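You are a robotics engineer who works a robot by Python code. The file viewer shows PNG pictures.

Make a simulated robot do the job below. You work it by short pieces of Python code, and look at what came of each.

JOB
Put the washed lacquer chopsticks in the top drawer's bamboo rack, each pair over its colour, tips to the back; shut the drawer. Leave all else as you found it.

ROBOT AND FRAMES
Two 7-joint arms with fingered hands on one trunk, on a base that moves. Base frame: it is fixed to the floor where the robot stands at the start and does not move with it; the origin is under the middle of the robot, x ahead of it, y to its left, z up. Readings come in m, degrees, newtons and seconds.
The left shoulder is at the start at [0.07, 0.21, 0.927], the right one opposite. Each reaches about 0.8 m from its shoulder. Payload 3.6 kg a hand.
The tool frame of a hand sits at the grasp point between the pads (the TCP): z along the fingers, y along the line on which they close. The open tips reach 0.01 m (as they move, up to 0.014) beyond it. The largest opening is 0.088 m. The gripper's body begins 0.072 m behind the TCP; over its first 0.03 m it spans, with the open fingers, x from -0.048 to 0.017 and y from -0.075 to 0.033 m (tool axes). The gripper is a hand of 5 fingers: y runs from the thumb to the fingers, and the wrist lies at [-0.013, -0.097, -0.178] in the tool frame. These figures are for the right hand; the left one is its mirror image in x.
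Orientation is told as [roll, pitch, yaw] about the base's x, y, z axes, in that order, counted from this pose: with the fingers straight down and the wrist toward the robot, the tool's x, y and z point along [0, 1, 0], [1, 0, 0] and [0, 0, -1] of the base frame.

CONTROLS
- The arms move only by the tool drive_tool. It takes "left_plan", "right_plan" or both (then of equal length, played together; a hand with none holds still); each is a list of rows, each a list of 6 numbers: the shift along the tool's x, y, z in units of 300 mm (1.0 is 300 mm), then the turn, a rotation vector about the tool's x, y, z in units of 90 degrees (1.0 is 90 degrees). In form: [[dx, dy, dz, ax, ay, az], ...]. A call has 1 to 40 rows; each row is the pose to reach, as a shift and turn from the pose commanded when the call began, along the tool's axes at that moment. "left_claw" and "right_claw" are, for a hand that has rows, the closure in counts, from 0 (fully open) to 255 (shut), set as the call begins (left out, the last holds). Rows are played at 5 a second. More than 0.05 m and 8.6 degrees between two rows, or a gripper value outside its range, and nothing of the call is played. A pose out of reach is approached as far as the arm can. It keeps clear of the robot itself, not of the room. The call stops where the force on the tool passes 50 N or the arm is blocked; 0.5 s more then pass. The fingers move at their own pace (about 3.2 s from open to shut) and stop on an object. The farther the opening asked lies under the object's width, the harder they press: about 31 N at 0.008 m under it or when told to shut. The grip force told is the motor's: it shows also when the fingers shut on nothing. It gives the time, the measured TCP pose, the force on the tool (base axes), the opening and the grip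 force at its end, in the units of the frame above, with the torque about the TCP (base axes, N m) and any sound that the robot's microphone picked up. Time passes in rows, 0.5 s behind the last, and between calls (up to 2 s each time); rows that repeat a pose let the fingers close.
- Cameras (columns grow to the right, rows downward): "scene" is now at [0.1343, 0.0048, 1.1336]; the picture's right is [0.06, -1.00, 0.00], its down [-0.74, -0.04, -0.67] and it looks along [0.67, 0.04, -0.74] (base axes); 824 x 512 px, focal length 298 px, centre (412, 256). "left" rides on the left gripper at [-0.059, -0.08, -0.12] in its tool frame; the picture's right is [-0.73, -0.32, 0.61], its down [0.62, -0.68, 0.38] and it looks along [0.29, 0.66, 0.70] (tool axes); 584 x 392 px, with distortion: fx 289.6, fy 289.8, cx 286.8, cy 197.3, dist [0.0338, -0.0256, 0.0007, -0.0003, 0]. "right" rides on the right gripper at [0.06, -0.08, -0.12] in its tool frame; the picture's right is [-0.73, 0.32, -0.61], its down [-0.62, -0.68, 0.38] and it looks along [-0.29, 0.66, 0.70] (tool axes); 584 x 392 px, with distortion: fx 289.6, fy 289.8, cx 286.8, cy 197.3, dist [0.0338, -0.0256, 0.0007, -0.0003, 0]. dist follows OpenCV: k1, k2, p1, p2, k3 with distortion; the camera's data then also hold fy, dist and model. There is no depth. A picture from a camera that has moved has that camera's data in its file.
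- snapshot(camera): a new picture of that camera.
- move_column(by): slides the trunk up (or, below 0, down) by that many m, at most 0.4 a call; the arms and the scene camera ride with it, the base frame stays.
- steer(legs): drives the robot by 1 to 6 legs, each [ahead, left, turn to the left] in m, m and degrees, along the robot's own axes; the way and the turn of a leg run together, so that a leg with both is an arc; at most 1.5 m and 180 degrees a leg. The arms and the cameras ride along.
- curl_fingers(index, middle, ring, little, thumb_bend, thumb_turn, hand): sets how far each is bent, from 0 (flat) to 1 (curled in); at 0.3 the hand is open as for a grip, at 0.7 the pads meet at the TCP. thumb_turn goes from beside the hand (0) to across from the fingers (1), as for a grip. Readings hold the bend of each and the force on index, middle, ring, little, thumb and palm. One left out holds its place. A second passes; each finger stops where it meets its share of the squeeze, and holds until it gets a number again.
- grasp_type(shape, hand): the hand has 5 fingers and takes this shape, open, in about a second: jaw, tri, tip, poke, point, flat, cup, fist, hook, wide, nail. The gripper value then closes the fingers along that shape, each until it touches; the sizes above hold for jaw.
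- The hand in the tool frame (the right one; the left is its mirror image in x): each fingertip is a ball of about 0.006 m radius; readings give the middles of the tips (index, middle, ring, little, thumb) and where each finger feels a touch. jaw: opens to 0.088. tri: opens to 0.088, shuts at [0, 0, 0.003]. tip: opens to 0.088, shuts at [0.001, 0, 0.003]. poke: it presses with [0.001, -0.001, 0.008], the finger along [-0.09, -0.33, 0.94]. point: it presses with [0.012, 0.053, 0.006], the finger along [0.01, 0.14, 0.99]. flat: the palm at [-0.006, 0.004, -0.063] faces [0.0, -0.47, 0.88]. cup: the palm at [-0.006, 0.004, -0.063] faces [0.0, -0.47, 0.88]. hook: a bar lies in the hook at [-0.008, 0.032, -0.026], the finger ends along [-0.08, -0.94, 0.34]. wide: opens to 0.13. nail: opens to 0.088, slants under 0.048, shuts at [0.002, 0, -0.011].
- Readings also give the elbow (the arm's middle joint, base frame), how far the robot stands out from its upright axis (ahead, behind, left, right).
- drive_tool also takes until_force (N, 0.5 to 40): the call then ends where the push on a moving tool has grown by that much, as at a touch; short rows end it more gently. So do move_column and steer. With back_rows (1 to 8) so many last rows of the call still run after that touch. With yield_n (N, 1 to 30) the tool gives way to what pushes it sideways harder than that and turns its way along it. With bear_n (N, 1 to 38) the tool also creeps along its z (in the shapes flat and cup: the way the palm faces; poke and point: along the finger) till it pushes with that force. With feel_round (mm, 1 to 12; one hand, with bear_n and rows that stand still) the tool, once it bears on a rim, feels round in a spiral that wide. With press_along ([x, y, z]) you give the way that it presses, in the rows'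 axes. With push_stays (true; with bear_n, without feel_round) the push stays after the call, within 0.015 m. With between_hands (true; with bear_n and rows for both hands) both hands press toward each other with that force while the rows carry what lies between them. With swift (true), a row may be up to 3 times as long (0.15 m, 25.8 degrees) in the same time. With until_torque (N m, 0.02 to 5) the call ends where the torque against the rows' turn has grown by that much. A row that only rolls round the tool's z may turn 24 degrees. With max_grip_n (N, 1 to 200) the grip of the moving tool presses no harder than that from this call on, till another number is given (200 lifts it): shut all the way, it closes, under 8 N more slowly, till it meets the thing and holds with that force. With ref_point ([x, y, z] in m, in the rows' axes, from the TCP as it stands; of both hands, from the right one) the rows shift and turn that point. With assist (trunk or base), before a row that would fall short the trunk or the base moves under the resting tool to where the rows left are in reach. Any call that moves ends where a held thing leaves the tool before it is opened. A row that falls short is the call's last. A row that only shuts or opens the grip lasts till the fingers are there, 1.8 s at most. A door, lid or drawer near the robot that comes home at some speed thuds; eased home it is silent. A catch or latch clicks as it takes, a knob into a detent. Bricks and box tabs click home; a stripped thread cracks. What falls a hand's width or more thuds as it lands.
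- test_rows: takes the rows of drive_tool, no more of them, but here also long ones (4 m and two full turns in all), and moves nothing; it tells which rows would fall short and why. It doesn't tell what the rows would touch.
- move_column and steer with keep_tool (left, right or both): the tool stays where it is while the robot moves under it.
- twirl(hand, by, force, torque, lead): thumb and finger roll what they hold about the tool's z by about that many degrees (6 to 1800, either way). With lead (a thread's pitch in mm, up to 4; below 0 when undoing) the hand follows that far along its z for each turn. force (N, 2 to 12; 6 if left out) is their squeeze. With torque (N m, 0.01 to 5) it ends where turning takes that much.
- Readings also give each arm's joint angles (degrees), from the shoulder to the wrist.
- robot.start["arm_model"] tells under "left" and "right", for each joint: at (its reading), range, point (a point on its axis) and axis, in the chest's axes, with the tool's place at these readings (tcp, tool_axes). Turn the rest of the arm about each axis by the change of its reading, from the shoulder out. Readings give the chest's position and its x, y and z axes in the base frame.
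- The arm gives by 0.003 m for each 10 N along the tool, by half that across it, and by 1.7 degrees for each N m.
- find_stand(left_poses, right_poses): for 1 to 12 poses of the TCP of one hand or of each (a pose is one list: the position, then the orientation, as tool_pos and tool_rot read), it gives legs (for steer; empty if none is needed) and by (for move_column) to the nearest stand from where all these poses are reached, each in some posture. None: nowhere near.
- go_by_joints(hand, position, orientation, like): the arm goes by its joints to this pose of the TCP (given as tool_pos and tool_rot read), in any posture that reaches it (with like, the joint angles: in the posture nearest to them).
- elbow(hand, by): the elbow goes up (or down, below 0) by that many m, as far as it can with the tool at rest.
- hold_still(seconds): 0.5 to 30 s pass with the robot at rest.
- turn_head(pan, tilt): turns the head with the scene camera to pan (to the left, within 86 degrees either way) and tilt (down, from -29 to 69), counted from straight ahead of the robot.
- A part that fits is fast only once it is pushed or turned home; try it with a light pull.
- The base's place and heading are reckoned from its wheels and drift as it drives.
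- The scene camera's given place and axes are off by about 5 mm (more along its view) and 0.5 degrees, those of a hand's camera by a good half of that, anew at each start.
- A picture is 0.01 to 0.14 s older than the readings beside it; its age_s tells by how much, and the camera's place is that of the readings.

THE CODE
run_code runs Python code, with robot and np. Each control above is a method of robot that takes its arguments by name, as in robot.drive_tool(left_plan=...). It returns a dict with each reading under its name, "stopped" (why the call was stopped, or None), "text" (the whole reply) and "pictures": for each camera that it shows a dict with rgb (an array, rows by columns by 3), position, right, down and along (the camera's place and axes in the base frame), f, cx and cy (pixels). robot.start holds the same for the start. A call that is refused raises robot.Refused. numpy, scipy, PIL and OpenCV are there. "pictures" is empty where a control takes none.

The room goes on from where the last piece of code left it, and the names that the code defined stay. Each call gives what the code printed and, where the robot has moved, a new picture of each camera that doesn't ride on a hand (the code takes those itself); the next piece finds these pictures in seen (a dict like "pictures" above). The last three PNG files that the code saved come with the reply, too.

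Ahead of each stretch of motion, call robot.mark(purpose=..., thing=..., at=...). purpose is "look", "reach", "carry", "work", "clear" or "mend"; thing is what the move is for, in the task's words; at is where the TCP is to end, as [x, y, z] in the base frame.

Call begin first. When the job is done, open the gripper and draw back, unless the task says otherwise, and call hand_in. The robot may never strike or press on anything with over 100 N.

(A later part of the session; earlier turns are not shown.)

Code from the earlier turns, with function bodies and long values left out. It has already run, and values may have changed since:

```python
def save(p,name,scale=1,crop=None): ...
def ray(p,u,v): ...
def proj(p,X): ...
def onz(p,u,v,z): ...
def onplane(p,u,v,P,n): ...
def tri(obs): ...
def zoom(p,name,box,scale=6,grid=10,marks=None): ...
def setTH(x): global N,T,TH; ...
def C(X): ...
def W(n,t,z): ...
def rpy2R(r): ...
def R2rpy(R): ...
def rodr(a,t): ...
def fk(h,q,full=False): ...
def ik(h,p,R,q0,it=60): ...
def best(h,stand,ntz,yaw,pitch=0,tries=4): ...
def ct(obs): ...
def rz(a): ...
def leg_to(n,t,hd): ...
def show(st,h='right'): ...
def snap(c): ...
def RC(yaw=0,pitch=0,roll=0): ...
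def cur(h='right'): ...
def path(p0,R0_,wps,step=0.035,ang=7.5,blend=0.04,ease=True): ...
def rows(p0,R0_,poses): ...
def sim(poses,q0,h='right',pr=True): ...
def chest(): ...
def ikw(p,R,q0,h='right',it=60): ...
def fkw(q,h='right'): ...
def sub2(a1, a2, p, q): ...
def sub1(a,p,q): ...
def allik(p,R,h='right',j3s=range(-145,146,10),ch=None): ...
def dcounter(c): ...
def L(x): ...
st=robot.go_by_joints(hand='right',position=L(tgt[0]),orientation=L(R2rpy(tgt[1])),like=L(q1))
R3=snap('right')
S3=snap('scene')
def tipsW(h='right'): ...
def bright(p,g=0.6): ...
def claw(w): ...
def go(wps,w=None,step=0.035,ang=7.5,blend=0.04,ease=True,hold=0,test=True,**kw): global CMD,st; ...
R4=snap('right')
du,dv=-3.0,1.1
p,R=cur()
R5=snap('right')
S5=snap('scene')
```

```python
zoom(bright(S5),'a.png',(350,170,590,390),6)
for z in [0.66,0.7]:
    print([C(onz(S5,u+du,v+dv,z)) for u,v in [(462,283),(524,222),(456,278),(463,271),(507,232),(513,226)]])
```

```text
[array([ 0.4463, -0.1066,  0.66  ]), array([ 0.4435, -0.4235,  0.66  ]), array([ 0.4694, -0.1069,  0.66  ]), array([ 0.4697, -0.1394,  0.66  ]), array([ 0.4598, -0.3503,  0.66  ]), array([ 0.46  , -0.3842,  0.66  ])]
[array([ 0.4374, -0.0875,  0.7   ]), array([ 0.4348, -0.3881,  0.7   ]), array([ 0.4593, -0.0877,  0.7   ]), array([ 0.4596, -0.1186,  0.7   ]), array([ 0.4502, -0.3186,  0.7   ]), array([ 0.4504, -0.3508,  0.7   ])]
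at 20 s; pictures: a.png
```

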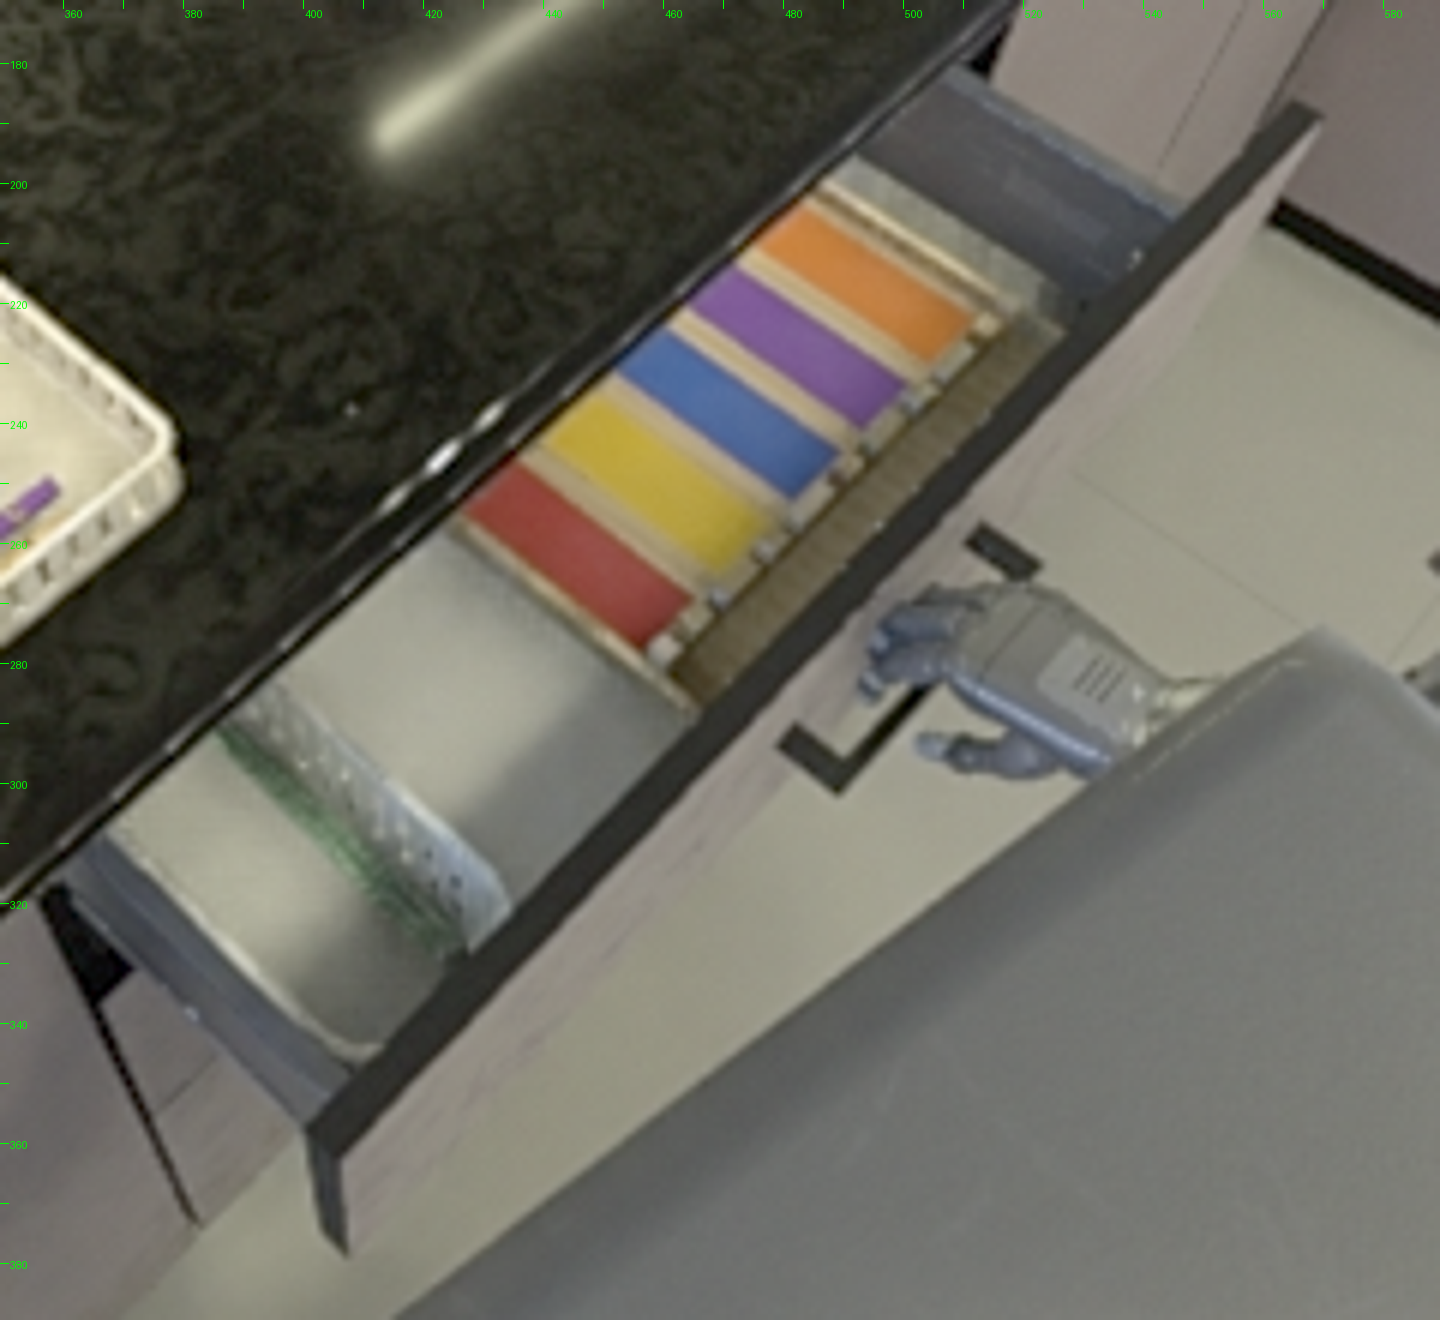

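```python
go([(W(0.16,-0.133,0.730),RC(0,-13))],step=0.016,until_force=8)
R6=snap('right');S6=snap('scene');save(R6,'r.png',2)
zoom(bright(S6,0.8),'a.png',(400,170,640,370),6)
```

```text
t 28.2 stopped None | C [ 0.1612 -0.1339  0.7331] rot [-0.1, -13.2, 17.5] F [1.9, 1.2, -1.0] gap 0.0189 grip 0.1 ff [0.0, 4.7, 0.5, 6.7, 0.1, 0.1] q [-10.9, 78.0, -100.1, 86.2, 86.1, 70.0, -12.7] elbow [ 0.1259 -0.1768  1.1553] chest [0.0691, 0.363, 1.2455]
    right_touch [None, [-0.0087, 0.0448, -0.0247], [-0.023, 0.0144, -0.0041], [-0.036, 0.0166, -0.0108], None]
    right joints allow a turn about the tool's z of [100.0, -220.0]
   err [ 0.0012 -0.0009  0.0031]
at 28 s; pictures: scene, r.png, a.png
```

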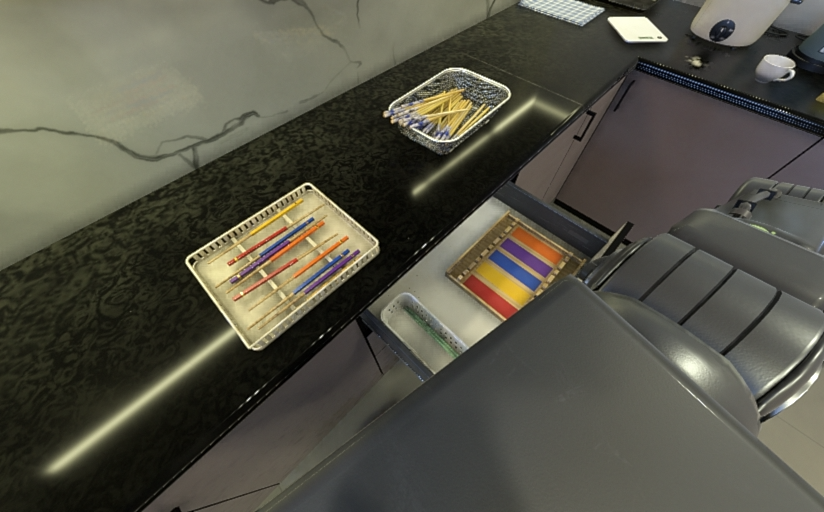

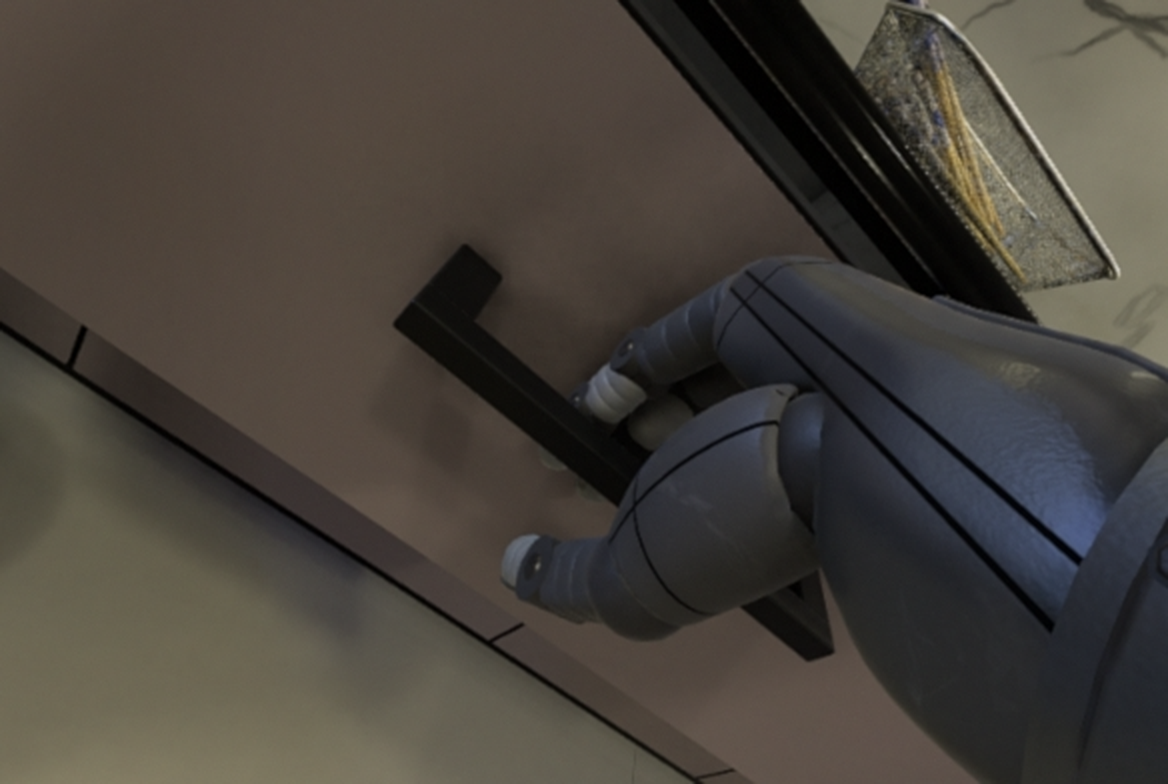

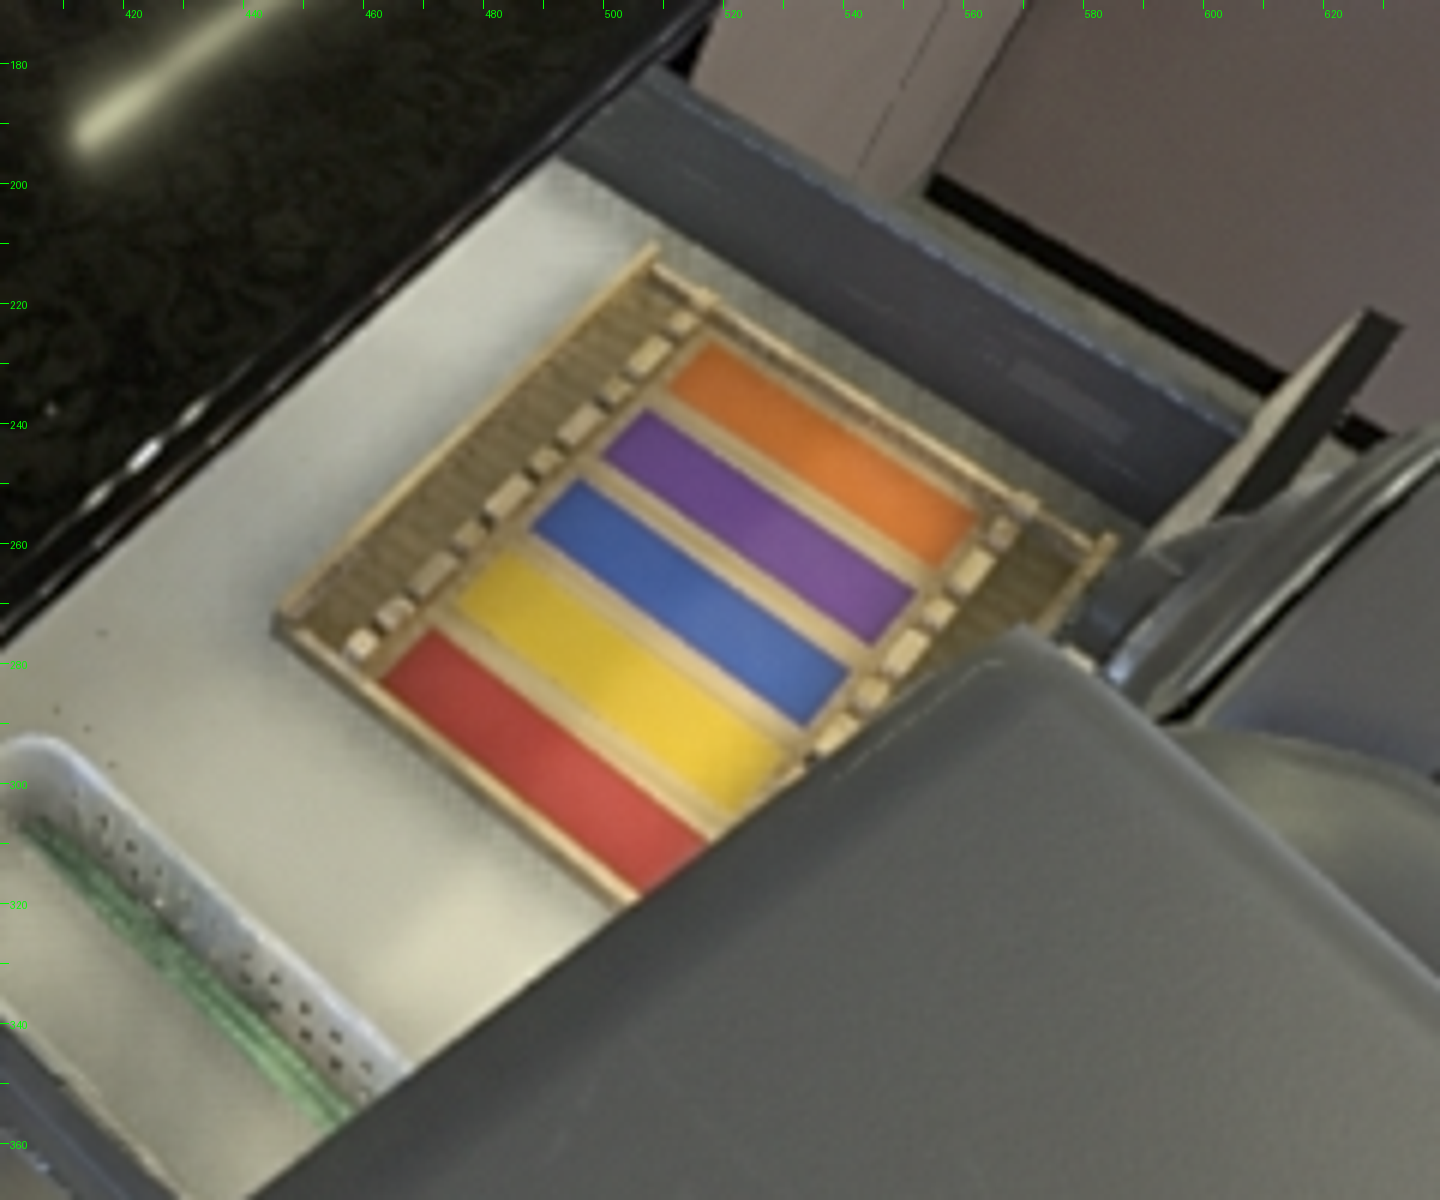

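```python
def shifted(p,d):
    q=dict(p);q['position']=p['position']+d;return q
S5s=shifted(S5,-N*0.186)
for nm,a,b in [('orange FR',(511.5,222.5),(562.5,255.5)),('orange FL',(504,230),(555.5,264.5)),('purple FR',(500,233),(552.3,268)),('purple FL',(493,241),(545.2,277.3)),('blue FR',(489,245),(541.2,281)),('blue FL',(481.3,253),(533.8,290.7))]:
    print(nm,ct([(S5s,a[0]+du,a[1]+dv),(S6,b[0]+du,b[1]+dv)]))
for z in [0.665]:
  for nm,a in [('oRR',(518,226)),('oRL',(510.5,234)),('pRR',(507,237.3)),('pRL',(499.7,245.3)),('bRR',(496,249)),('bRL',(487.7,257)),('rRR',(471.7,274)),('rRL',(463,282.5)),('frameRL',(446,272)),('frameRR',(509,210.5)),('frameFR',(585,259))]:
    print(nm,C(onz(S6,a[0]+du,a[1]+dv,z)))
pc,Rc=chest()
def bm(p,R,zc=None,d=np.zeros(3)):
    s=allik(p,R,ch=(np.array([pc[0],pc[1],zc or pc[2]])+d,Rc))
    if not s: return None
    q,m=max(s,key=lambda x:x[1]);return int(m)
for zc in [1.245,1.2,1.15,1.1,1.05]:
    print(zc,'place',[(t,y,bm(W(0.33,t,0.69),RC(y),zc)) for t,y in [(-0.11,90),(-0.14,90),(-0.31,90),(-0.17,-90),(-0.25,-90),(-0.33,-90),(-0.39,-90)]],'pick',[(n,bm(W(n,0.19,0.88),RC(0),zc)) for n in (0.6,0.7,0.83)])
```

```text
orange FR (array([ 0.2856, -0.3929,  0.6617]), array([0.0011, 0.0011]))
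orange FL (array([ 0.2843, -0.347 ,  0.6653]), array([0.0008, 0.0008]))
purple FR (array([ 0.2847, -0.3233,  0.6725]), array([0.0014, 0.0014]))
purple FL (array([ 0.2832, -0.2858,  0.6676]), array([0.001, 0.001]))
blue FR (array([ 0.2851, -0.2711,  0.66  ]), array([0.002, 0.002]))
blue FL (array([ 0.2835, -0.2286,  0.662 ]), array([0.0015, 0.0015]))
oRR [ 0.4471 -0.3914  0.665 ]
oRL [ 0.446  -0.3476  0.665 ]
pRR [ 0.4464 -0.3291  0.665 ]
pRL [ 0.4449 -0.2878  0.665 ]
bRR [ 0.4449 -0.2685  0.665 ]
bRL [ 0.4456 -0.2271  0.665 ]
rRR [ 0.4436 -0.147   0.665 ]
rRL [ 0.4441 -0.1075  0.665 ]
frameRL [ 0.5021 -0.0991  0.665 ]
frameRR [ 0.5061 -0.4254  0.665 ]
frameFR [ 0.2304 -0.4281  0.665 ]
1.245 place [(-0.11, 90, 38), (-0.14, 90, 32), (-0.31, 90, None), (-0.17, -90, 21), (-0.25, -90, 26), (-0.33, -90, 39), (-0.39, -90, 50)] pick [(0.6, 17), (0.7, 27), (0.83, 29)]
1.2 place [(-0.11, 90, 37), (-0.14, 90, 32), (-0.31, 90, None), (-0.17, -90, 17), (-0.25, -90, 24), (-0.33, -90, 36), (-0.39, -90, 47)] pick [(0.6, 17), (0.7, 25), (0.83, 31)]
1.15 place [(-0.11, 90, 34), (-0.14, 90, 31), (-0.31, 90, None), (-0.17, -90, 8), (-0.25, -90, 21), (-0.33, -90, 34), (-0.39, -90, 44)] pick [(0.6, 17), (0.7, 24), (0.83, 32)]
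1.1 place [(-0.11, 90, 34), (-0.14, 90, 30), (-0.31, 90, None), (-0.17, -90, 9), (-0.25, -90, 22), (-0.33, -90, 35), (-0.39, -90, 43)] pick [(0.6, 15), (0.7, 23), (0.83, 32)]
1.05 place [(-0.11, 90, 33), (-0.14, 90, 33), (-0.31, 90, None), (-0.17, -90, 8), (-0.25, -90, 21), (-0.33, -90, 35), (-0.39, -90, 42)] pick [(0.6, 15), (0.7, 22), (0.83, 31)]
at 28 s; pictures: none, as the robot has not moved
```

```python
for zc in [1.245,1.2,1.15,1.1]:
    print(zc,[(pt,bm(W(0.33,-0.293,0.69),RC(90,pt),zc)) for pt in [0,5,10,15,20,25,30]])
robot.mark(purpose='clear',thing='top drawer handle',at=L(W(0.27,-0.2,0.86)))
CMD=list(cur())
go([(W(0.160,-0.134,0.752),RC(0,-16)),(W(0.150,-0.134,0.775),RC(0,-16))],step=0.012,blend=0.005,w=0.024)
go([(W(0.145,-0.15,0.865),RC(0,-8)),(W(0.33,-0.22,0.875),RC(-20,0))],step=0.03,blend=0.03)
R7=snap('right');S7=snap('scene');save(R7,'r.png',2)
```

```text
1.245 [(0, None), (5, None), (10, None), (15, 22), (20, 32), (25, 40), (30, 45)]
1.2 [(0, None), (5, 4), (10, 18), (15, 26), (20, 33), (25, 39), (30, 43)]
1.15 [(0, 1), (5, 11), (10, 19), (15, 24), (20, 30), (25, 35), (30, 39)]
1.1 [(0, 2), (5, 9), (10, 14), (15, 19), (20, 27), (25, 35), (30, 38)]
t 29.7 stopped None | C [ 0.1496 -0.1314  0.7719] rot [0.1, -15.8, 16.8] F [-0.3, 0.2, -0.3] gap 0.0228 grip 0.2 ff [0.0, 0.0, 0.0, 0.0, 0.0, 0.0] q [-14.0, 82.8, -101.0, 92.0, 85.2, 76.5, -13.6] elbow [ 0.1253 -0.1828  1.1813] chest [0.0677, 0.3623, 1.245]
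    right joints allow a turn about the tool's z of [110.0, -210.0]
   err [-0.0004  0.0026 -0.0031]
t 32.5 stopped None | C [ 0.3304 -0.2201  0.8708] rot [0.2, 0.4, -2.9] F [-0.9, 0.6, 0.6] gap 0.023 grip 0.1 ff [0.0, 0.0, 0.0, 0.1, 0.0, 0.1] q [-1.6, 111.3, -72.0, 116.0, 123.2, 24.3, -19.1] elbow [ 0.1567 -0.1855  1.3303] chest [0.0688, 0.3634, 1.2471]
    right joints allow a turn about the tool's z of [30.0, -10.0]
   err [ 0.0004 -0.0001 -0.0042]
at 32 s; pictures: scene, r.png
```

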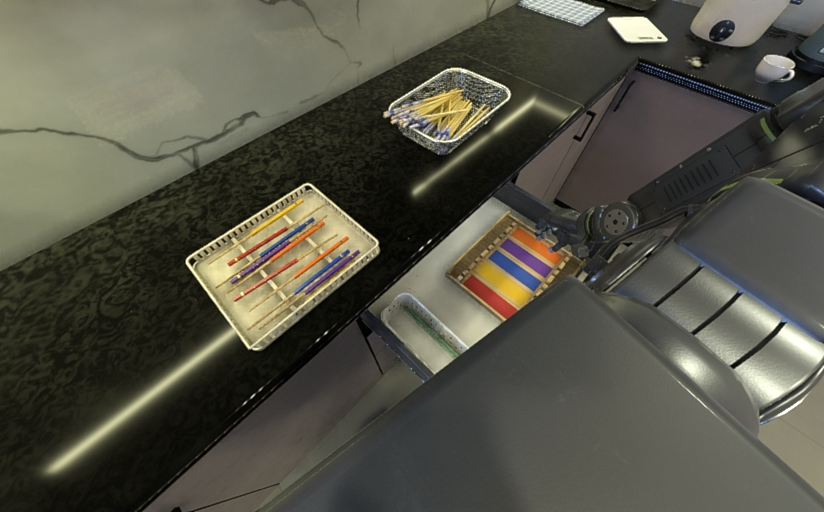

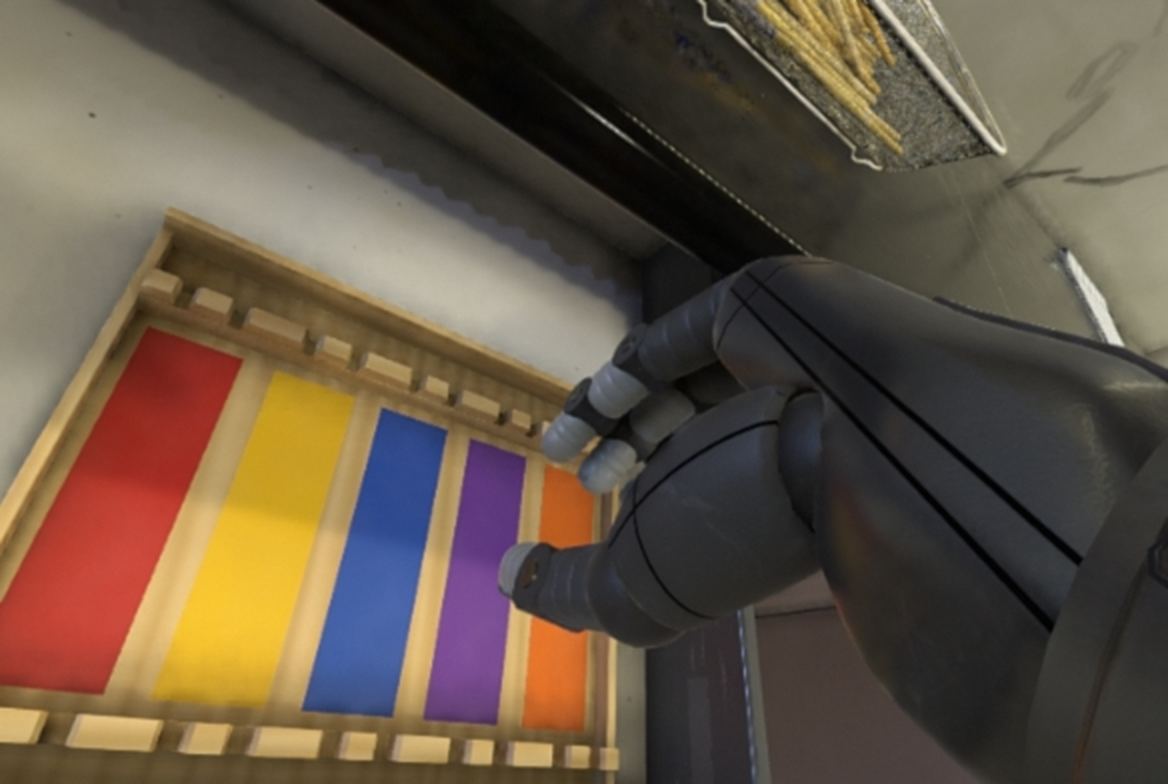

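```python
zoom(bright(R7,0.8),'a.png',(55,95,295,250),6)
zoom(bright(R7,0.8),'b.png',(0,320,165,392),9)
zoom(bright(R7,0.8),'c.png',(145,320,320,392),9)
print({k:v for k,v in R7.items() if k!='rgb'})
p,R=cur();print(R.T@(R7['position']-p),R.T@R7['right'],R.T@R7['down'],R.T@R7['along'])
print(st['text'])
```

```text
{'position': array([ 0.3042, -0.05  ,  0.9898]), 'right': array([ 0.2911, -0.7435,  0.602 ]), 'down': array([-0.7137, -0.5878, -0.3811]), 'along': array([ 0.6372, -0.3186, -0.7017]), 'f': 289.6, 'cx': 286.8, 'cy': 197.3, 'fy': 289.8, 'dist': array([ 0.0338, -0.0256,  0.0007, -0.0003,  0.    ]), 'model': 'radial', 'age_s': 0.03}
[ 0.0591 -0.0804 -0.1182] [-0.7257  0.3241 -0.6068] [-0.6245 -0.6804  0.3837] [-0.2884  0.6574  0.6961]
clock: 32.5
left_tool_pos: [0.5406, 0.6789, 1.2259]
left_tool_rot: [0.0, 0.2, 6.7]
left_force: [0.3, 0.3, -0.7]
left_wrist_torque: [-0.01, 0.0, -0.01]
left_finger_gap: 0.0879
left_grip_force: 0.1
left_shape: jaw
left_bend: [0.3, 0.3, 0.3, 0.3, 0.3, 0.97]
left_finger forces: [0.0, 0.0, 0.0, 0.0, 0.1, 0.1]
left_fingertips: [[-0.0047, 0.0494, 0.0016], [0.0092, 0.0497, 0.0034], [0.0232, 0.0496, 0.0], [0.0368, 0.048, -0.0163], [0.0001, -0.0495, 0.0007]]
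left_joint angles: [-22.8, 128.1, 35.5, 113.4, 96.7, -56.1, 50.6]
left_elbow: [0.183, 0.8206, 1.4215]
right_tool_pos: [0.3807, -0.1126, 0.8708]
right_tool_rot: [0.2, 0.4, -2.9]
right_force: [-0.9, 0.6, 0.6]
right_wrist_torque: [0.04, -0.02, 0.01]
right_finger_gap: 0.023
right_grip_force: 0.1
right_shape: jaw
right_bend: [0.58, 0.59, 0.59, 0.59, 0.6, 1.0]
right_finger forces: [0.0, 0.0, 0.0, 0.1, 0.0, 0.1]
right_fingertips: [[0.0052, 0.018, 0.0038], [-0.0086, 0.0177, 0.004], [-0.0227, 0.0175, -0.0004], [-0.0359, 0.0199, -0.0094], [-0.0004, -0.0188, 0.0026]]
right_joint angles: [-1.6, 111.3, -72.0, 116.0, 123.2, 24.3, -19.1]
right_elbow: [0.2046, -0.1309, 1.3303]
right joints allow a turn about the tool's z of: [30.0, -10.0]
trunk travel left (down, up): [-0.782, 0.158]
robot x, y, heading: [0.069, 0.3639, 6.6]
stands out: [0.57, 0.267, 0.519, 0.577]
chest position: [0.0688, 0.3634, 1.2471]
chest axes: [[0.9935, 0.1141, -0.0015], [-0.1141, 0.9935, 0.0006], [0.0015, -0.0005, 1.0]]
head pan, tilt: [-34.9, 58.0]
at 32 s; pictures: a.png, b.png, c.png
```

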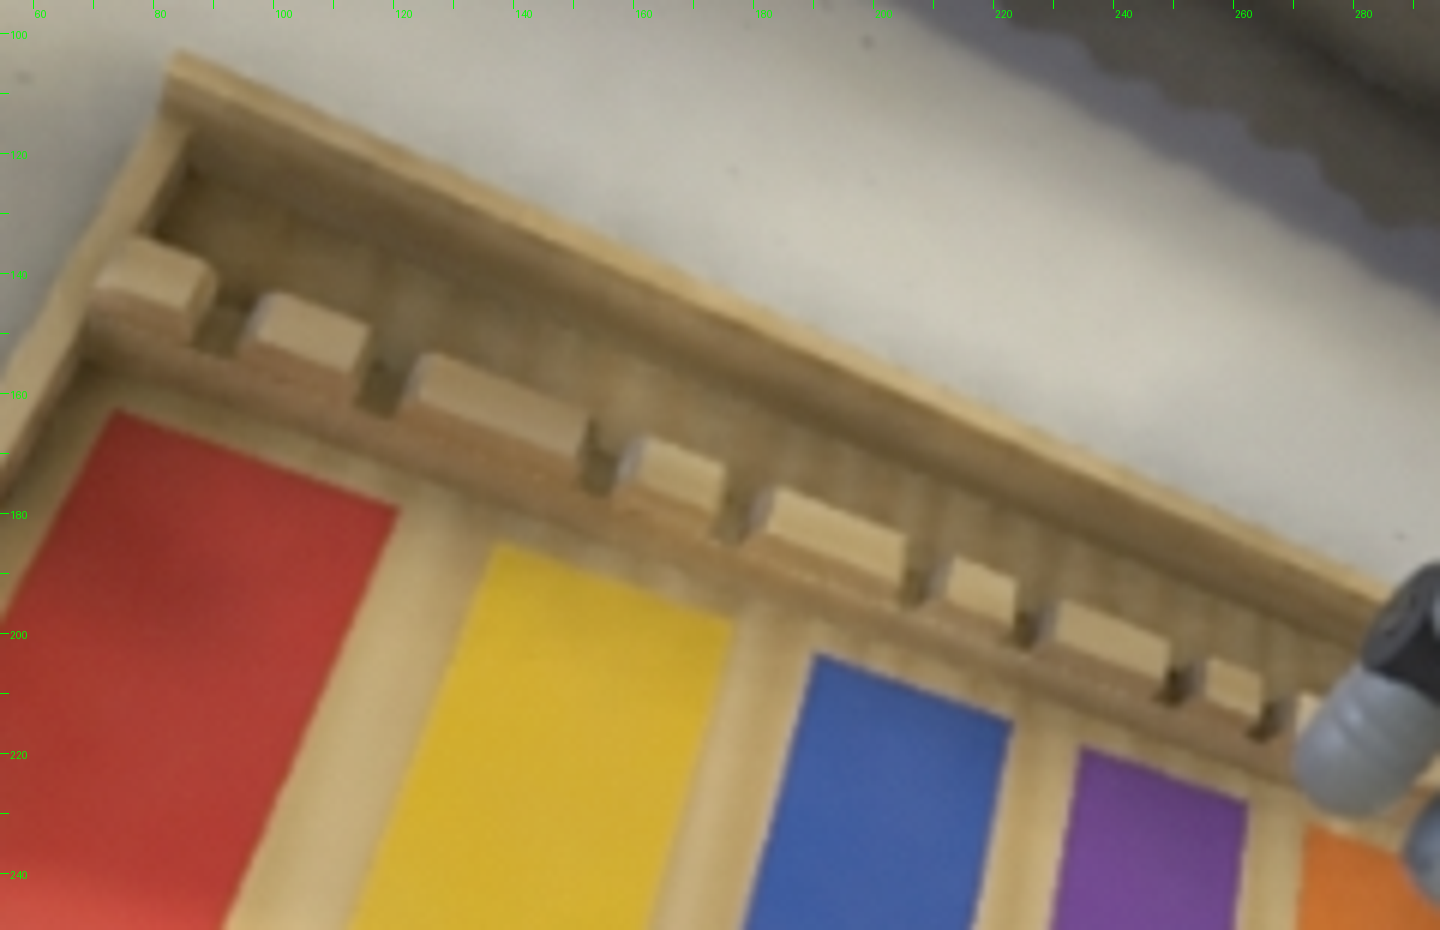

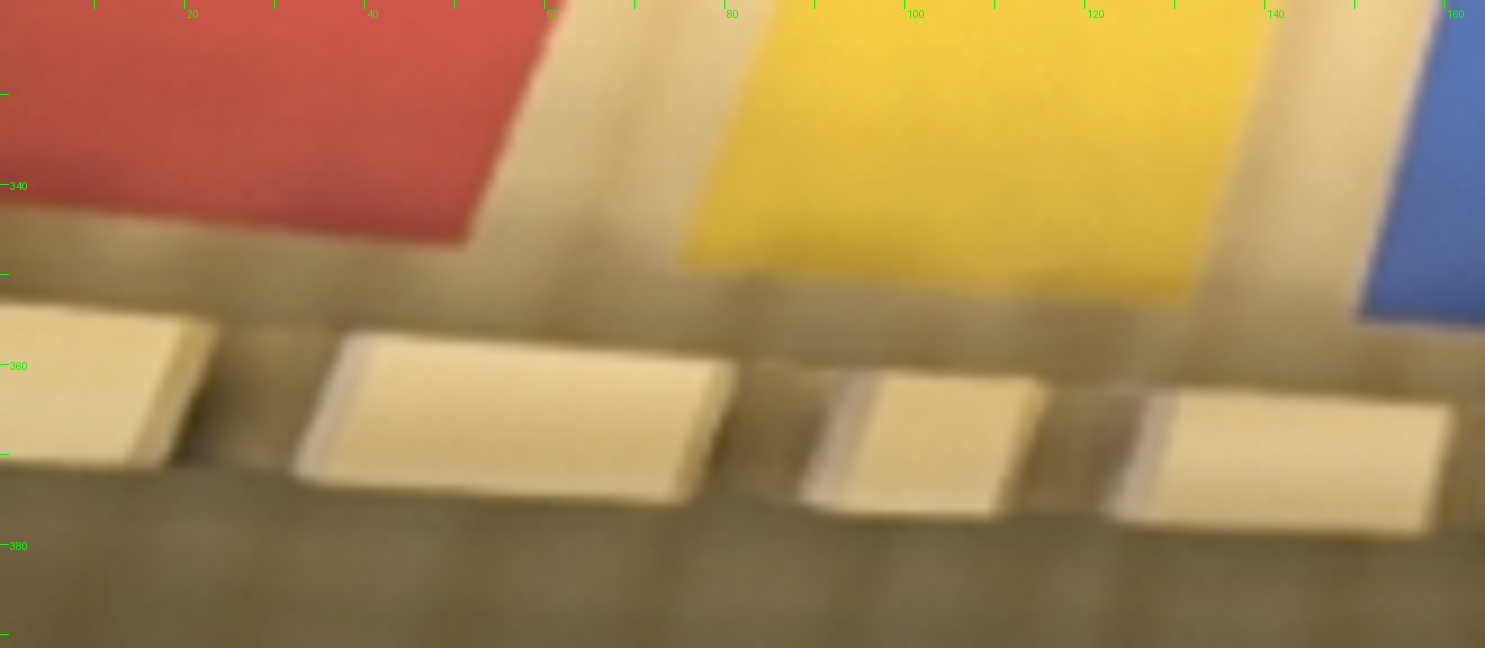

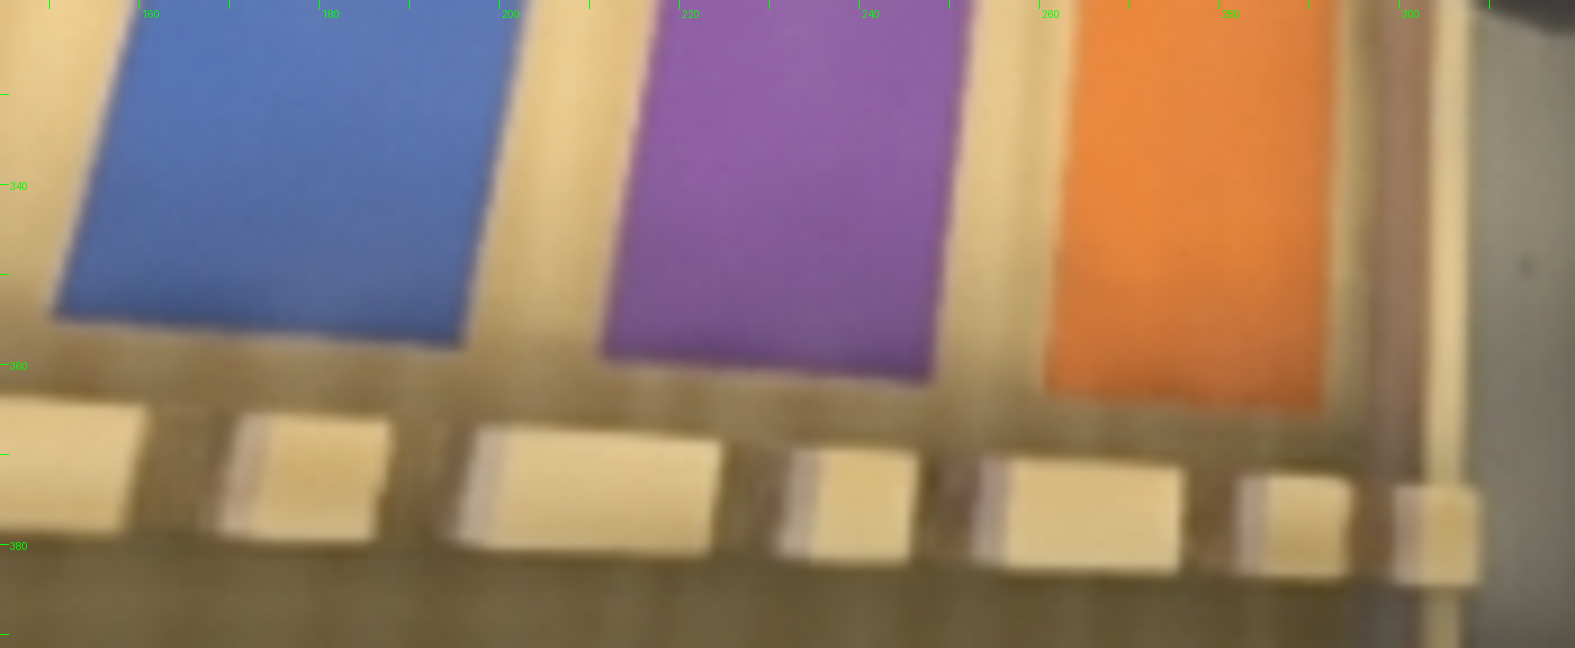

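```python
q0=np.array(st['right_joint angles'])
tgt=(W(0.62,0.14,1.01),RC(0,0))
for q,mg in allik(*tgt,j3s=range(-140,141,15)):
    if q[5]<0: print(q.round(),round(mg),C(fkw(q)[2][3]))
print()
for nm,pp,RR in [('pick',W(0.66,0.18,0.88),RC(0)),('mid',W(0.45,-0.05,0.95),RC(-55)),('above',W(0.34,-0.3,0.9),RC(-90)),('place',W(0.34,-0.35,0.69),RC(-90))]:
    print(nm)
    for q,mg in allik(pp,RR,j3s=range(-140,141,20)):
        if q[5]<0: print('   ',q.round(),round(mg),C(fkw(q)[2][3]))
q1=[q for q,mg in allik(*tgt,j3s=[-85]) if q[5]<0 and q[0]<140][0];print(q1)
for s in np.linspace(0,1,11):
    pp,RR,P=fkw(q0+(q1-q0)*s);print(C(pp),C(pp+RR@[0,0.06,0]),C(pp+RR@[0,-0.06,0]),C(P[5]))
```

```text
[ 122.   29. -140.  125.   48.  -47.  105.] 7 [ 0.4172 -0.0698  1.3763]
[ 110.   39. -125.  125.   48.  -57.   92.] 19 [ 0.4089 -0.1083  1.3184]
[  97.   44. -110.  125.   47.  -66.   83.] 15 [ 0.4005 -0.1264  1.2665]
[ 84.  46. -95. 125.  45. -73.  76.] 8 [ 0.3921 -0.1324  1.2189]
[ 70.  46. -80. 125.  42. -80.  69.] 1 [ 0.3834 -0.1293  1.1726]

pick
    [  99.   16. -140.  104.   33.  -46.  115.] 7 [ 0.4835 -0.0121  1.2748]
    [  85.   27. -120.  104.   33.  -56.   95.] 25 [ 0.4566 -0.0599  1.2082]
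    [  69.   32. -100.  104.   29.  -64.   80.] 17 [ 0.4263 -0.0761  1.1451]
    [ 53.  32. -80. 104.  24. -70.  66.] 11 [ 0.3945 -0.0701  1.0862]
    [ 37.  27. -60. 104.  17. -76.  51.] 5 [ 0.3603 -0.0417  1.0298]
    [ 23.  16. -40. 104.   8. -80.  33.] 1 [0.324  0.0182 0.9792]
    [ 12.  -4. -20. 104.  -5. -80.   9.] 1 [0.2938 0.1203 0.9537]
mid
above
    [ 118.  117. -140.  114.   30.  -74.   96.] 7 [ 0.0541 -0.152   1.1693]
    [  85.  106. -120.  114.   34.  -65.  111.] 16 [ 0.0835 -0.1773  1.2375]
    [  59.  104. -100.  114.   36.  -61.  118.] 20 [ 0.1037 -0.1843  1.2656]
    [ 35. 104. -80. 114.  37. -57. 123.] 24 [ 0.1234 -0.188   1.2871]
    [  9. 106. -60. 114.  37. -53. 131.] 28 [ 0.15   -0.1898  1.3102]
    [-25. 117. -40. 114.  35. -43. 149.] 23 [ 0.2183 -0.1829  1.3486]
    [-62.  63.  40. 114.  30. -74.  96.] 4 [ 0.0541 -0.152   1.1692]
    [ 35.  -5.  80. 114. -29. -75. -13.] 6 [0.3768 0.0735 0.9965]
    [ 59.  -5. 100. 114. -36. -60. -37.] 18 [0.4589 0.058  1.0862]
    [ 85.   4. 120. 114. -35. -43. -67.] 27 [0.4883 0.0038 1.2076]
    [ 119.   32.  140.  114.    2.  -28. -142.] 7 [ 0.3944 -0.1105  1.3471]
    [155.  63. 140. 114.  35. -43. 149.] 7 [ 0.2182 -0.183   1.3485]
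place
    [  57.   63. -140.   64.   29.  -29.  157.] 7 [ 0.2674 -0.1748  1.1433]
    [  46.   67. -120.   64.   28.  -32.  146.] 26 [ 0.2412 -0.1774  1.137 ]
    [  33.   69. -100.   64.   27.  -34.  137.] 35 [ 0.22   -0.1764  1.129 ]
    [ 20.  69. -80.  64.  26. -37. 129.] 43 [ 0.2014 -0.1729  1.1194]
    [  8.  67. -60.  64.  24. -39. 122.] 42 [ 0.1834 -0.1665  1.1074]
    [ -3.  63. -40.  64.  21. -41. 113.] 40 [ 0.1649 -0.1555  1.0908]
    [-11.  56. -20.  64.  16. -44. 101.] 37 [ 0.1472 -0.1363  1.0666]
    [-14.  46.   0.  64.  10. -46.  86.] 35 [ 0.1369 -0.1044  1.0328]
    [-11.  33.  20.  64.   1. -48.  67.] 33 [ 0.1469 -0.061   0.9949]
    [ -3.  21.  40.  64.  -8. -47.  47.] 34 [ 0.1834 -0.0182  0.9664]
    [  8.  12.  60.  64. -17. -44.  27.] 35 [0.2373 0.0106 0.957 ]
    [ 20.   8.  80.  64. -24. -39.   7.] 31 [0.2948 0.0202 0.967 ]
    [ 33.   8. 100.  64. -28. -33. -14.] 31 [0.3459 0.0106 0.9931]
    [ 46.  12. 120.  64. -28. -26. -39.] 27 [ 0.3821 -0.0167  1.0312]
    [ 57.  21. 140.  64. -19. -20. -73.] 7 [ 0.3954 -0.0582  1.075 ]
[ 74.7283  45.9992 -85.     124.9245  43.1898 -77.7246  71.1945]
[ 0.328  -0.22    0.8718] [ 0.3843 -0.2405  0.8715] [ 0.2716 -0.1994  0.8722] [ 0.2333 -0.1997  1.0501]
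[ 0.3568 -0.1488  0.8529] [ 0.4142 -0.1659  0.8487] [ 0.2994 -0.1318  0.857 ] [ 0.26   -0.1762  1.0291]
[ 0.3839 -0.0821  0.8466] [ 0.4424 -0.0933  0.8388] [ 0.3255 -0.0708  0.8543] [ 0.2936 -0.1501  1.015 ]
[ 0.408  -0.0234  0.849 ] [ 0.4669 -0.0273  0.8383] [ 0.3491 -0.0194  0.8597] [ 0.3318 -0.1215  1.0094]
[0.4299 0.025  0.8566] [0.4883 0.0283 0.8434] [0.3714 0.0216 0.8697] [ 0.3721 -0.0907  1.0129]
[0.4519 0.0621 0.8672] [0.5092 0.0713 0.852 ] [0.3946 0.0529 0.8823] [ 0.4117 -0.0579  1.0258]
[0.477  0.0889 0.8806] [0.5333 0.1015 0.8639] [0.4208 0.0763 0.8973] [ 0.4481 -0.0232  1.0473]
[0.5072 0.1072 0.8986] [0.5633 0.1201 0.8816] [0.4512 0.0942 0.9156] [0.4791 0.0131 1.0762]
[0.5428 0.1197 0.9243] [0.6    0.1302 0.9093] [0.4857 0.1092 0.9393] [0.5027 0.0506 1.1107]
[0.5818 0.1297 0.9607] [0.6408 0.1355 0.9512] [0.5229 0.1238 0.9702] [0.5176 0.0888 1.1487]
[0.62 0.14 1.01] [0.68 0.14 1.01] [0.56 0.14 1.01] [0.5231 0.1273 1.1878]
at 32 s; pictures: none, as the robot has not moved
```

```python
tgt=(W(0.44,-0.13,0.95),RC(-5,0))
for q,mg in allik(*tgt,j3s=range(-140,0,15)):
    print(q.round(),round(mg),C(fkw(q)[2][3]))
tgt=(W(0.50,-0.04,0.99),RC(-5,0))
print()
for q,mg in allik(*tgt,j3s=range(-140,0,15)):
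    print(q.round(),round(mg),C(fkw(q)[2][3]))
q1=[q for q,mg in allik(*tgt,j3s=[-100]) if q[5]<0 and q[0]<140][0];print(q1)
for s in np.linspace(0,1,11):
    pp,RR,P=fkw(q0+(q1-q0)*s);print(C(pp),C(pp+RR@[0,0.06,0]),C(pp+RR@[0,-0.06,0]),C(P[5]))
```

```text
[ 128.  122. -140.  130.   57.  -54.   14.] 7 [ 0.05   -0.1385  1.139 ]
[ 128.  122. -140.  130. -123.   54. -166.] 6 [ 0.05   -0.1385  1.139 ]
[ 102.  111. -125.  130.   55.  -40.   26.] 14 [ 0.064  -0.1663  1.212 ]
[ 102.  111. -125.  130. -125.   40. -154.] 14 [ 0.064  -0.1663  1.212 ]
[  82.  108. -110.  130.   52.  -34.   34.] 14 [ 0.0781 -0.1751  1.2466]
[  82.  108. -110.  130. -128.   34. -146.] 14 [ 0.0781 -0.1751  1.2466]
[ 63. 107. -95. 130.  48. -30.  41.] 14 [ 0.0916 -0.1796  1.2716]
[  63.  107.  -95.  130. -132.   30. -139.] 14 [ 0.0916 -0.1796  1.2716]
[ 45. 107. -80. 130.  43. -26.  49.] 14 [ 0.1064 -0.182   1.294 ]
[  45.  107.  -80.  130. -137.   26. -131.] 14 [ 0.1064 -0.182   1.294 ]
[ 26. 109. -65. 130.  34. -22.  62.] 14 [ 0.1255 -0.1827  1.3181]
[  26.  109.  -65.  130. -146.   22. -118.] 14 [ 0.1255 -0.1827  1.3181]
[  5. 113. -50. 130.  14. -18.  87.] 14 [ 0.1575 -0.1797  1.35  ]

[ 121.   92. -140.  139.   44.  -54.   56.] 5 [ 0.1616 -0.1977  1.2317]
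[ 121.   92. -140.  139. -136.   54. -124.] 5 [ 0.1616 -0.1977  1.2317]
[ 106.   92. -125.  139.   44.  -54.   57.] 5 [ 0.1627 -0.198   1.2351]
[ 106.   92. -125.  139. -136.   54. -123.] 5 [ 0.1627 -0.198   1.2351]
[  91.   91. -110.  139.   44.  -53.   57.] 5 [ 0.1635 -0.1982  1.2373]
[  91.   91. -110.  139. -136.   53. -123.] 5 [ 0.1635 -0.1982  1.2373]
[ 76.  91. -95. 139.  44. -53.  57.] 5 [ 0.1641 -0.1983  1.2392]
[  76.   91.  -95.  139. -136.   53. -123.] 5 [ 0.1641 -0.1983  1.2392]
[ 61.  91. -80. 139.  44. -53.  58.] 5 [ 0.1647 -0.1984  1.2409]
[  61.   91.  -80.  139. -136.   53. -122.] 5 [ 0.1647 -0.1984  1.2409]
[ 45.  92. -65. 139.  44. -52.  58.] 5 [ 0.1654 -0.1985  1.2428]
[  45.   92.  -65.  139. -136.   52. -122.] 5 [ 0.1654 -0.1985  1.2428]
[ 30.  92. -50. 139.  44. -52.  59.] 5 [ 0.1663 -0.1987  1.2453]
[  30.   92.  -50.  139. -136.   52. -121.] 5 [ 0.1663 -0.1987  1.2453]
[ 15.  92. -35. 139.  44. -52.  59.] 5 [ 0.1677 -0.1988  1.2493]
[  15.   92.  -35.  139. -136.   52. -121.] 5 [ 0.1677 -0.1988  1.2493]
[ -1.  94. -20. 139.  43. -50.  61.] 5 [ 0.1713 -0.199   1.2587]
[  -1.   94.  -20.  139. -137.   50. -119.] 5 [ 0.1713 -0.199   1.2587]
[  80.7246   91.3799 -100.      138.9599   44.173   -53.1087   57.1843]
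[ 0.328  -0.22    0.8718] [ 0.3843 -0.2405  0.8715] [ 0.2716 -0.1994  0.8722] [ 0.2333 -0.1997  1.0501]
[ 0.3484 -0.1728  0.8723] [ 0.4057 -0.1902  0.8702] [ 0.291  -0.1554  0.8745] [ 0.2498 -0.1853  1.0493]
[ 0.3654 -0.1299  0.8772] [ 0.4238 -0.1433  0.8732] [ 0.3071 -0.1165  0.8812] [ 0.2685 -0.1705  1.0507]
[ 0.3794 -0.0931  0.8847] [ 0.4384 -0.1019  0.8789] [ 0.3203 -0.0843  0.8905] [ 0.2884 -0.1554  1.055 ]
[ 0.3913 -0.0636  0.8934] [ 0.4507 -0.068   0.886 ] [ 0.3319 -0.0593  0.9009] [ 0.309  -0.1399  1.0625]
[ 0.4028 -0.0423  0.9028] [ 0.4621 -0.0428  0.8939] [ 0.3434 -0.0417  0.9116] [ 0.3294 -0.1243  1.0732]
[ 0.4156 -0.0291  0.9128] [ 0.4748 -0.0272  0.903 ] [ 0.3564 -0.0309  0.9226] [ 0.3487 -0.1084  1.0871]
[ 0.4314 -0.0236  0.9246] [ 0.4905 -0.021   0.9147] [ 0.3723 -0.0262  0.9346] [ 0.3663 -0.0924  1.104 ]
[ 0.451  -0.0246  0.94  ] [ 0.5103 -0.0231  0.9313] [ 0.3916 -0.0261  0.9488] [ 0.3814 -0.0763  1.1235]
[ 0.4742 -0.0307  0.9611] [ 0.534  -0.032   0.9555] [ 0.4145 -0.0294  0.9668] [ 0.3936 -0.0602  1.145 ]
[ 0.5  -0.04  0.99] [ 0.5598 -0.0453  0.99  ] [ 0.4402 -0.0348  0.99  ] [ 0.4024 -0.0442  1.1678]
at 32 s; pictures: none, as the robot has not moved
```

```python
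LOG=[]
def shot(name=None):
    r=snap('right');r['st']=st;r['cmd']=list(CMD);LOG.append(r);return r
robot.mark(purpose='reach',thing='orange lacquer chopstick',at=L(W(0.66,0.18,0.885)))
st=robot.grasp_type(shape='tri',hand='right');print(st['right_fingertips'],st['right_bend'])
tgt=(W(0.52,-0.05,0.99),RC(-5,0))
q1=[q for q,mg in allik(*tgt,j3s=[-100]) if q[5]<0 and q[0]<140][0];print(q1)
st=robot.go_by_joints(hand='right',position=L(tgt[0]),orientation=L(R2rpy(tgt[1])),like=L(q1));show(st)
CMD=[tgt[0],tgt[1]]
R8=shot()
go([(W(0.625,0.14,0.985),RC(0,0))],w=0.024,step=0.026)
print(st['right_fingertips'],st['right_bend'])
R9=shot();S9=snap('scene');save(R8,'a.png',2);save(R9,'b.png',2)
```

```text
[[0.0069, 0.0493, 0.0023], [-0.0075, 0.049, 0.0031], [-0.0222, -0.006, -0.0431], [-0.0306, -0.007, -0.0464], [0.0001, -0.0492, 0.0023]] [0.31, 0.31, 0.92, 0.93, 0.31, 0.98]
[  82.0827   88.7377 -100.      134.4273   46.8435  -52.1874   54.9258]
t 35.9 stopped None | C [ 0.5218 -0.0496  0.9896] rot [0.0, 0.2, 12.3] F [-0.4, -0.5, -0.3] gap 0.0858 grip 0.0 ff [0.0, 0.0, 0.1, 0.1, 0.1, 0.0] q [59.6, 89.3, -76.5, 135.0, 47.9, -52.8, 53.8] elbow [ 0.1775 -0.1994  1.233 ] chest [0.0701, 0.3633, 1.2449]
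t 39.2 stopped None | C [0.6241 0.1394 0.983 ] rot [-0.1, 0.1, 17.0] F [-0.1, 0.6, -0.3] gap 0.0229 grip 0.0 ff [0.0, 0.0, 0.0, 0.0, 0.0, 0.1] q [73.2, 45.9, -87.5, 123.6, 39.9, -75.4, 72.3] elbow [ 0.3854 -0.1304  1.1779] chest [0.0697, 0.3649, 1.2446]
    right joints allow a turn about the tool's z of [120.0, -160.0]
   err [-0.0009 -0.0006 -0.002 ]
[[0.0071, 0.0179, 0.0024], [-0.0065, 0.018, 0.0026], [-0.0205, -0.0068, -0.0475], [-0.0298, -0.0074, -0.0517], [0.0006, -0.0186, 0.0023]] [0.59, 0.59, 0.95, 0.96, 0.6, 1.0]
at 39 s; pictures: scene, a.png, b.png
```

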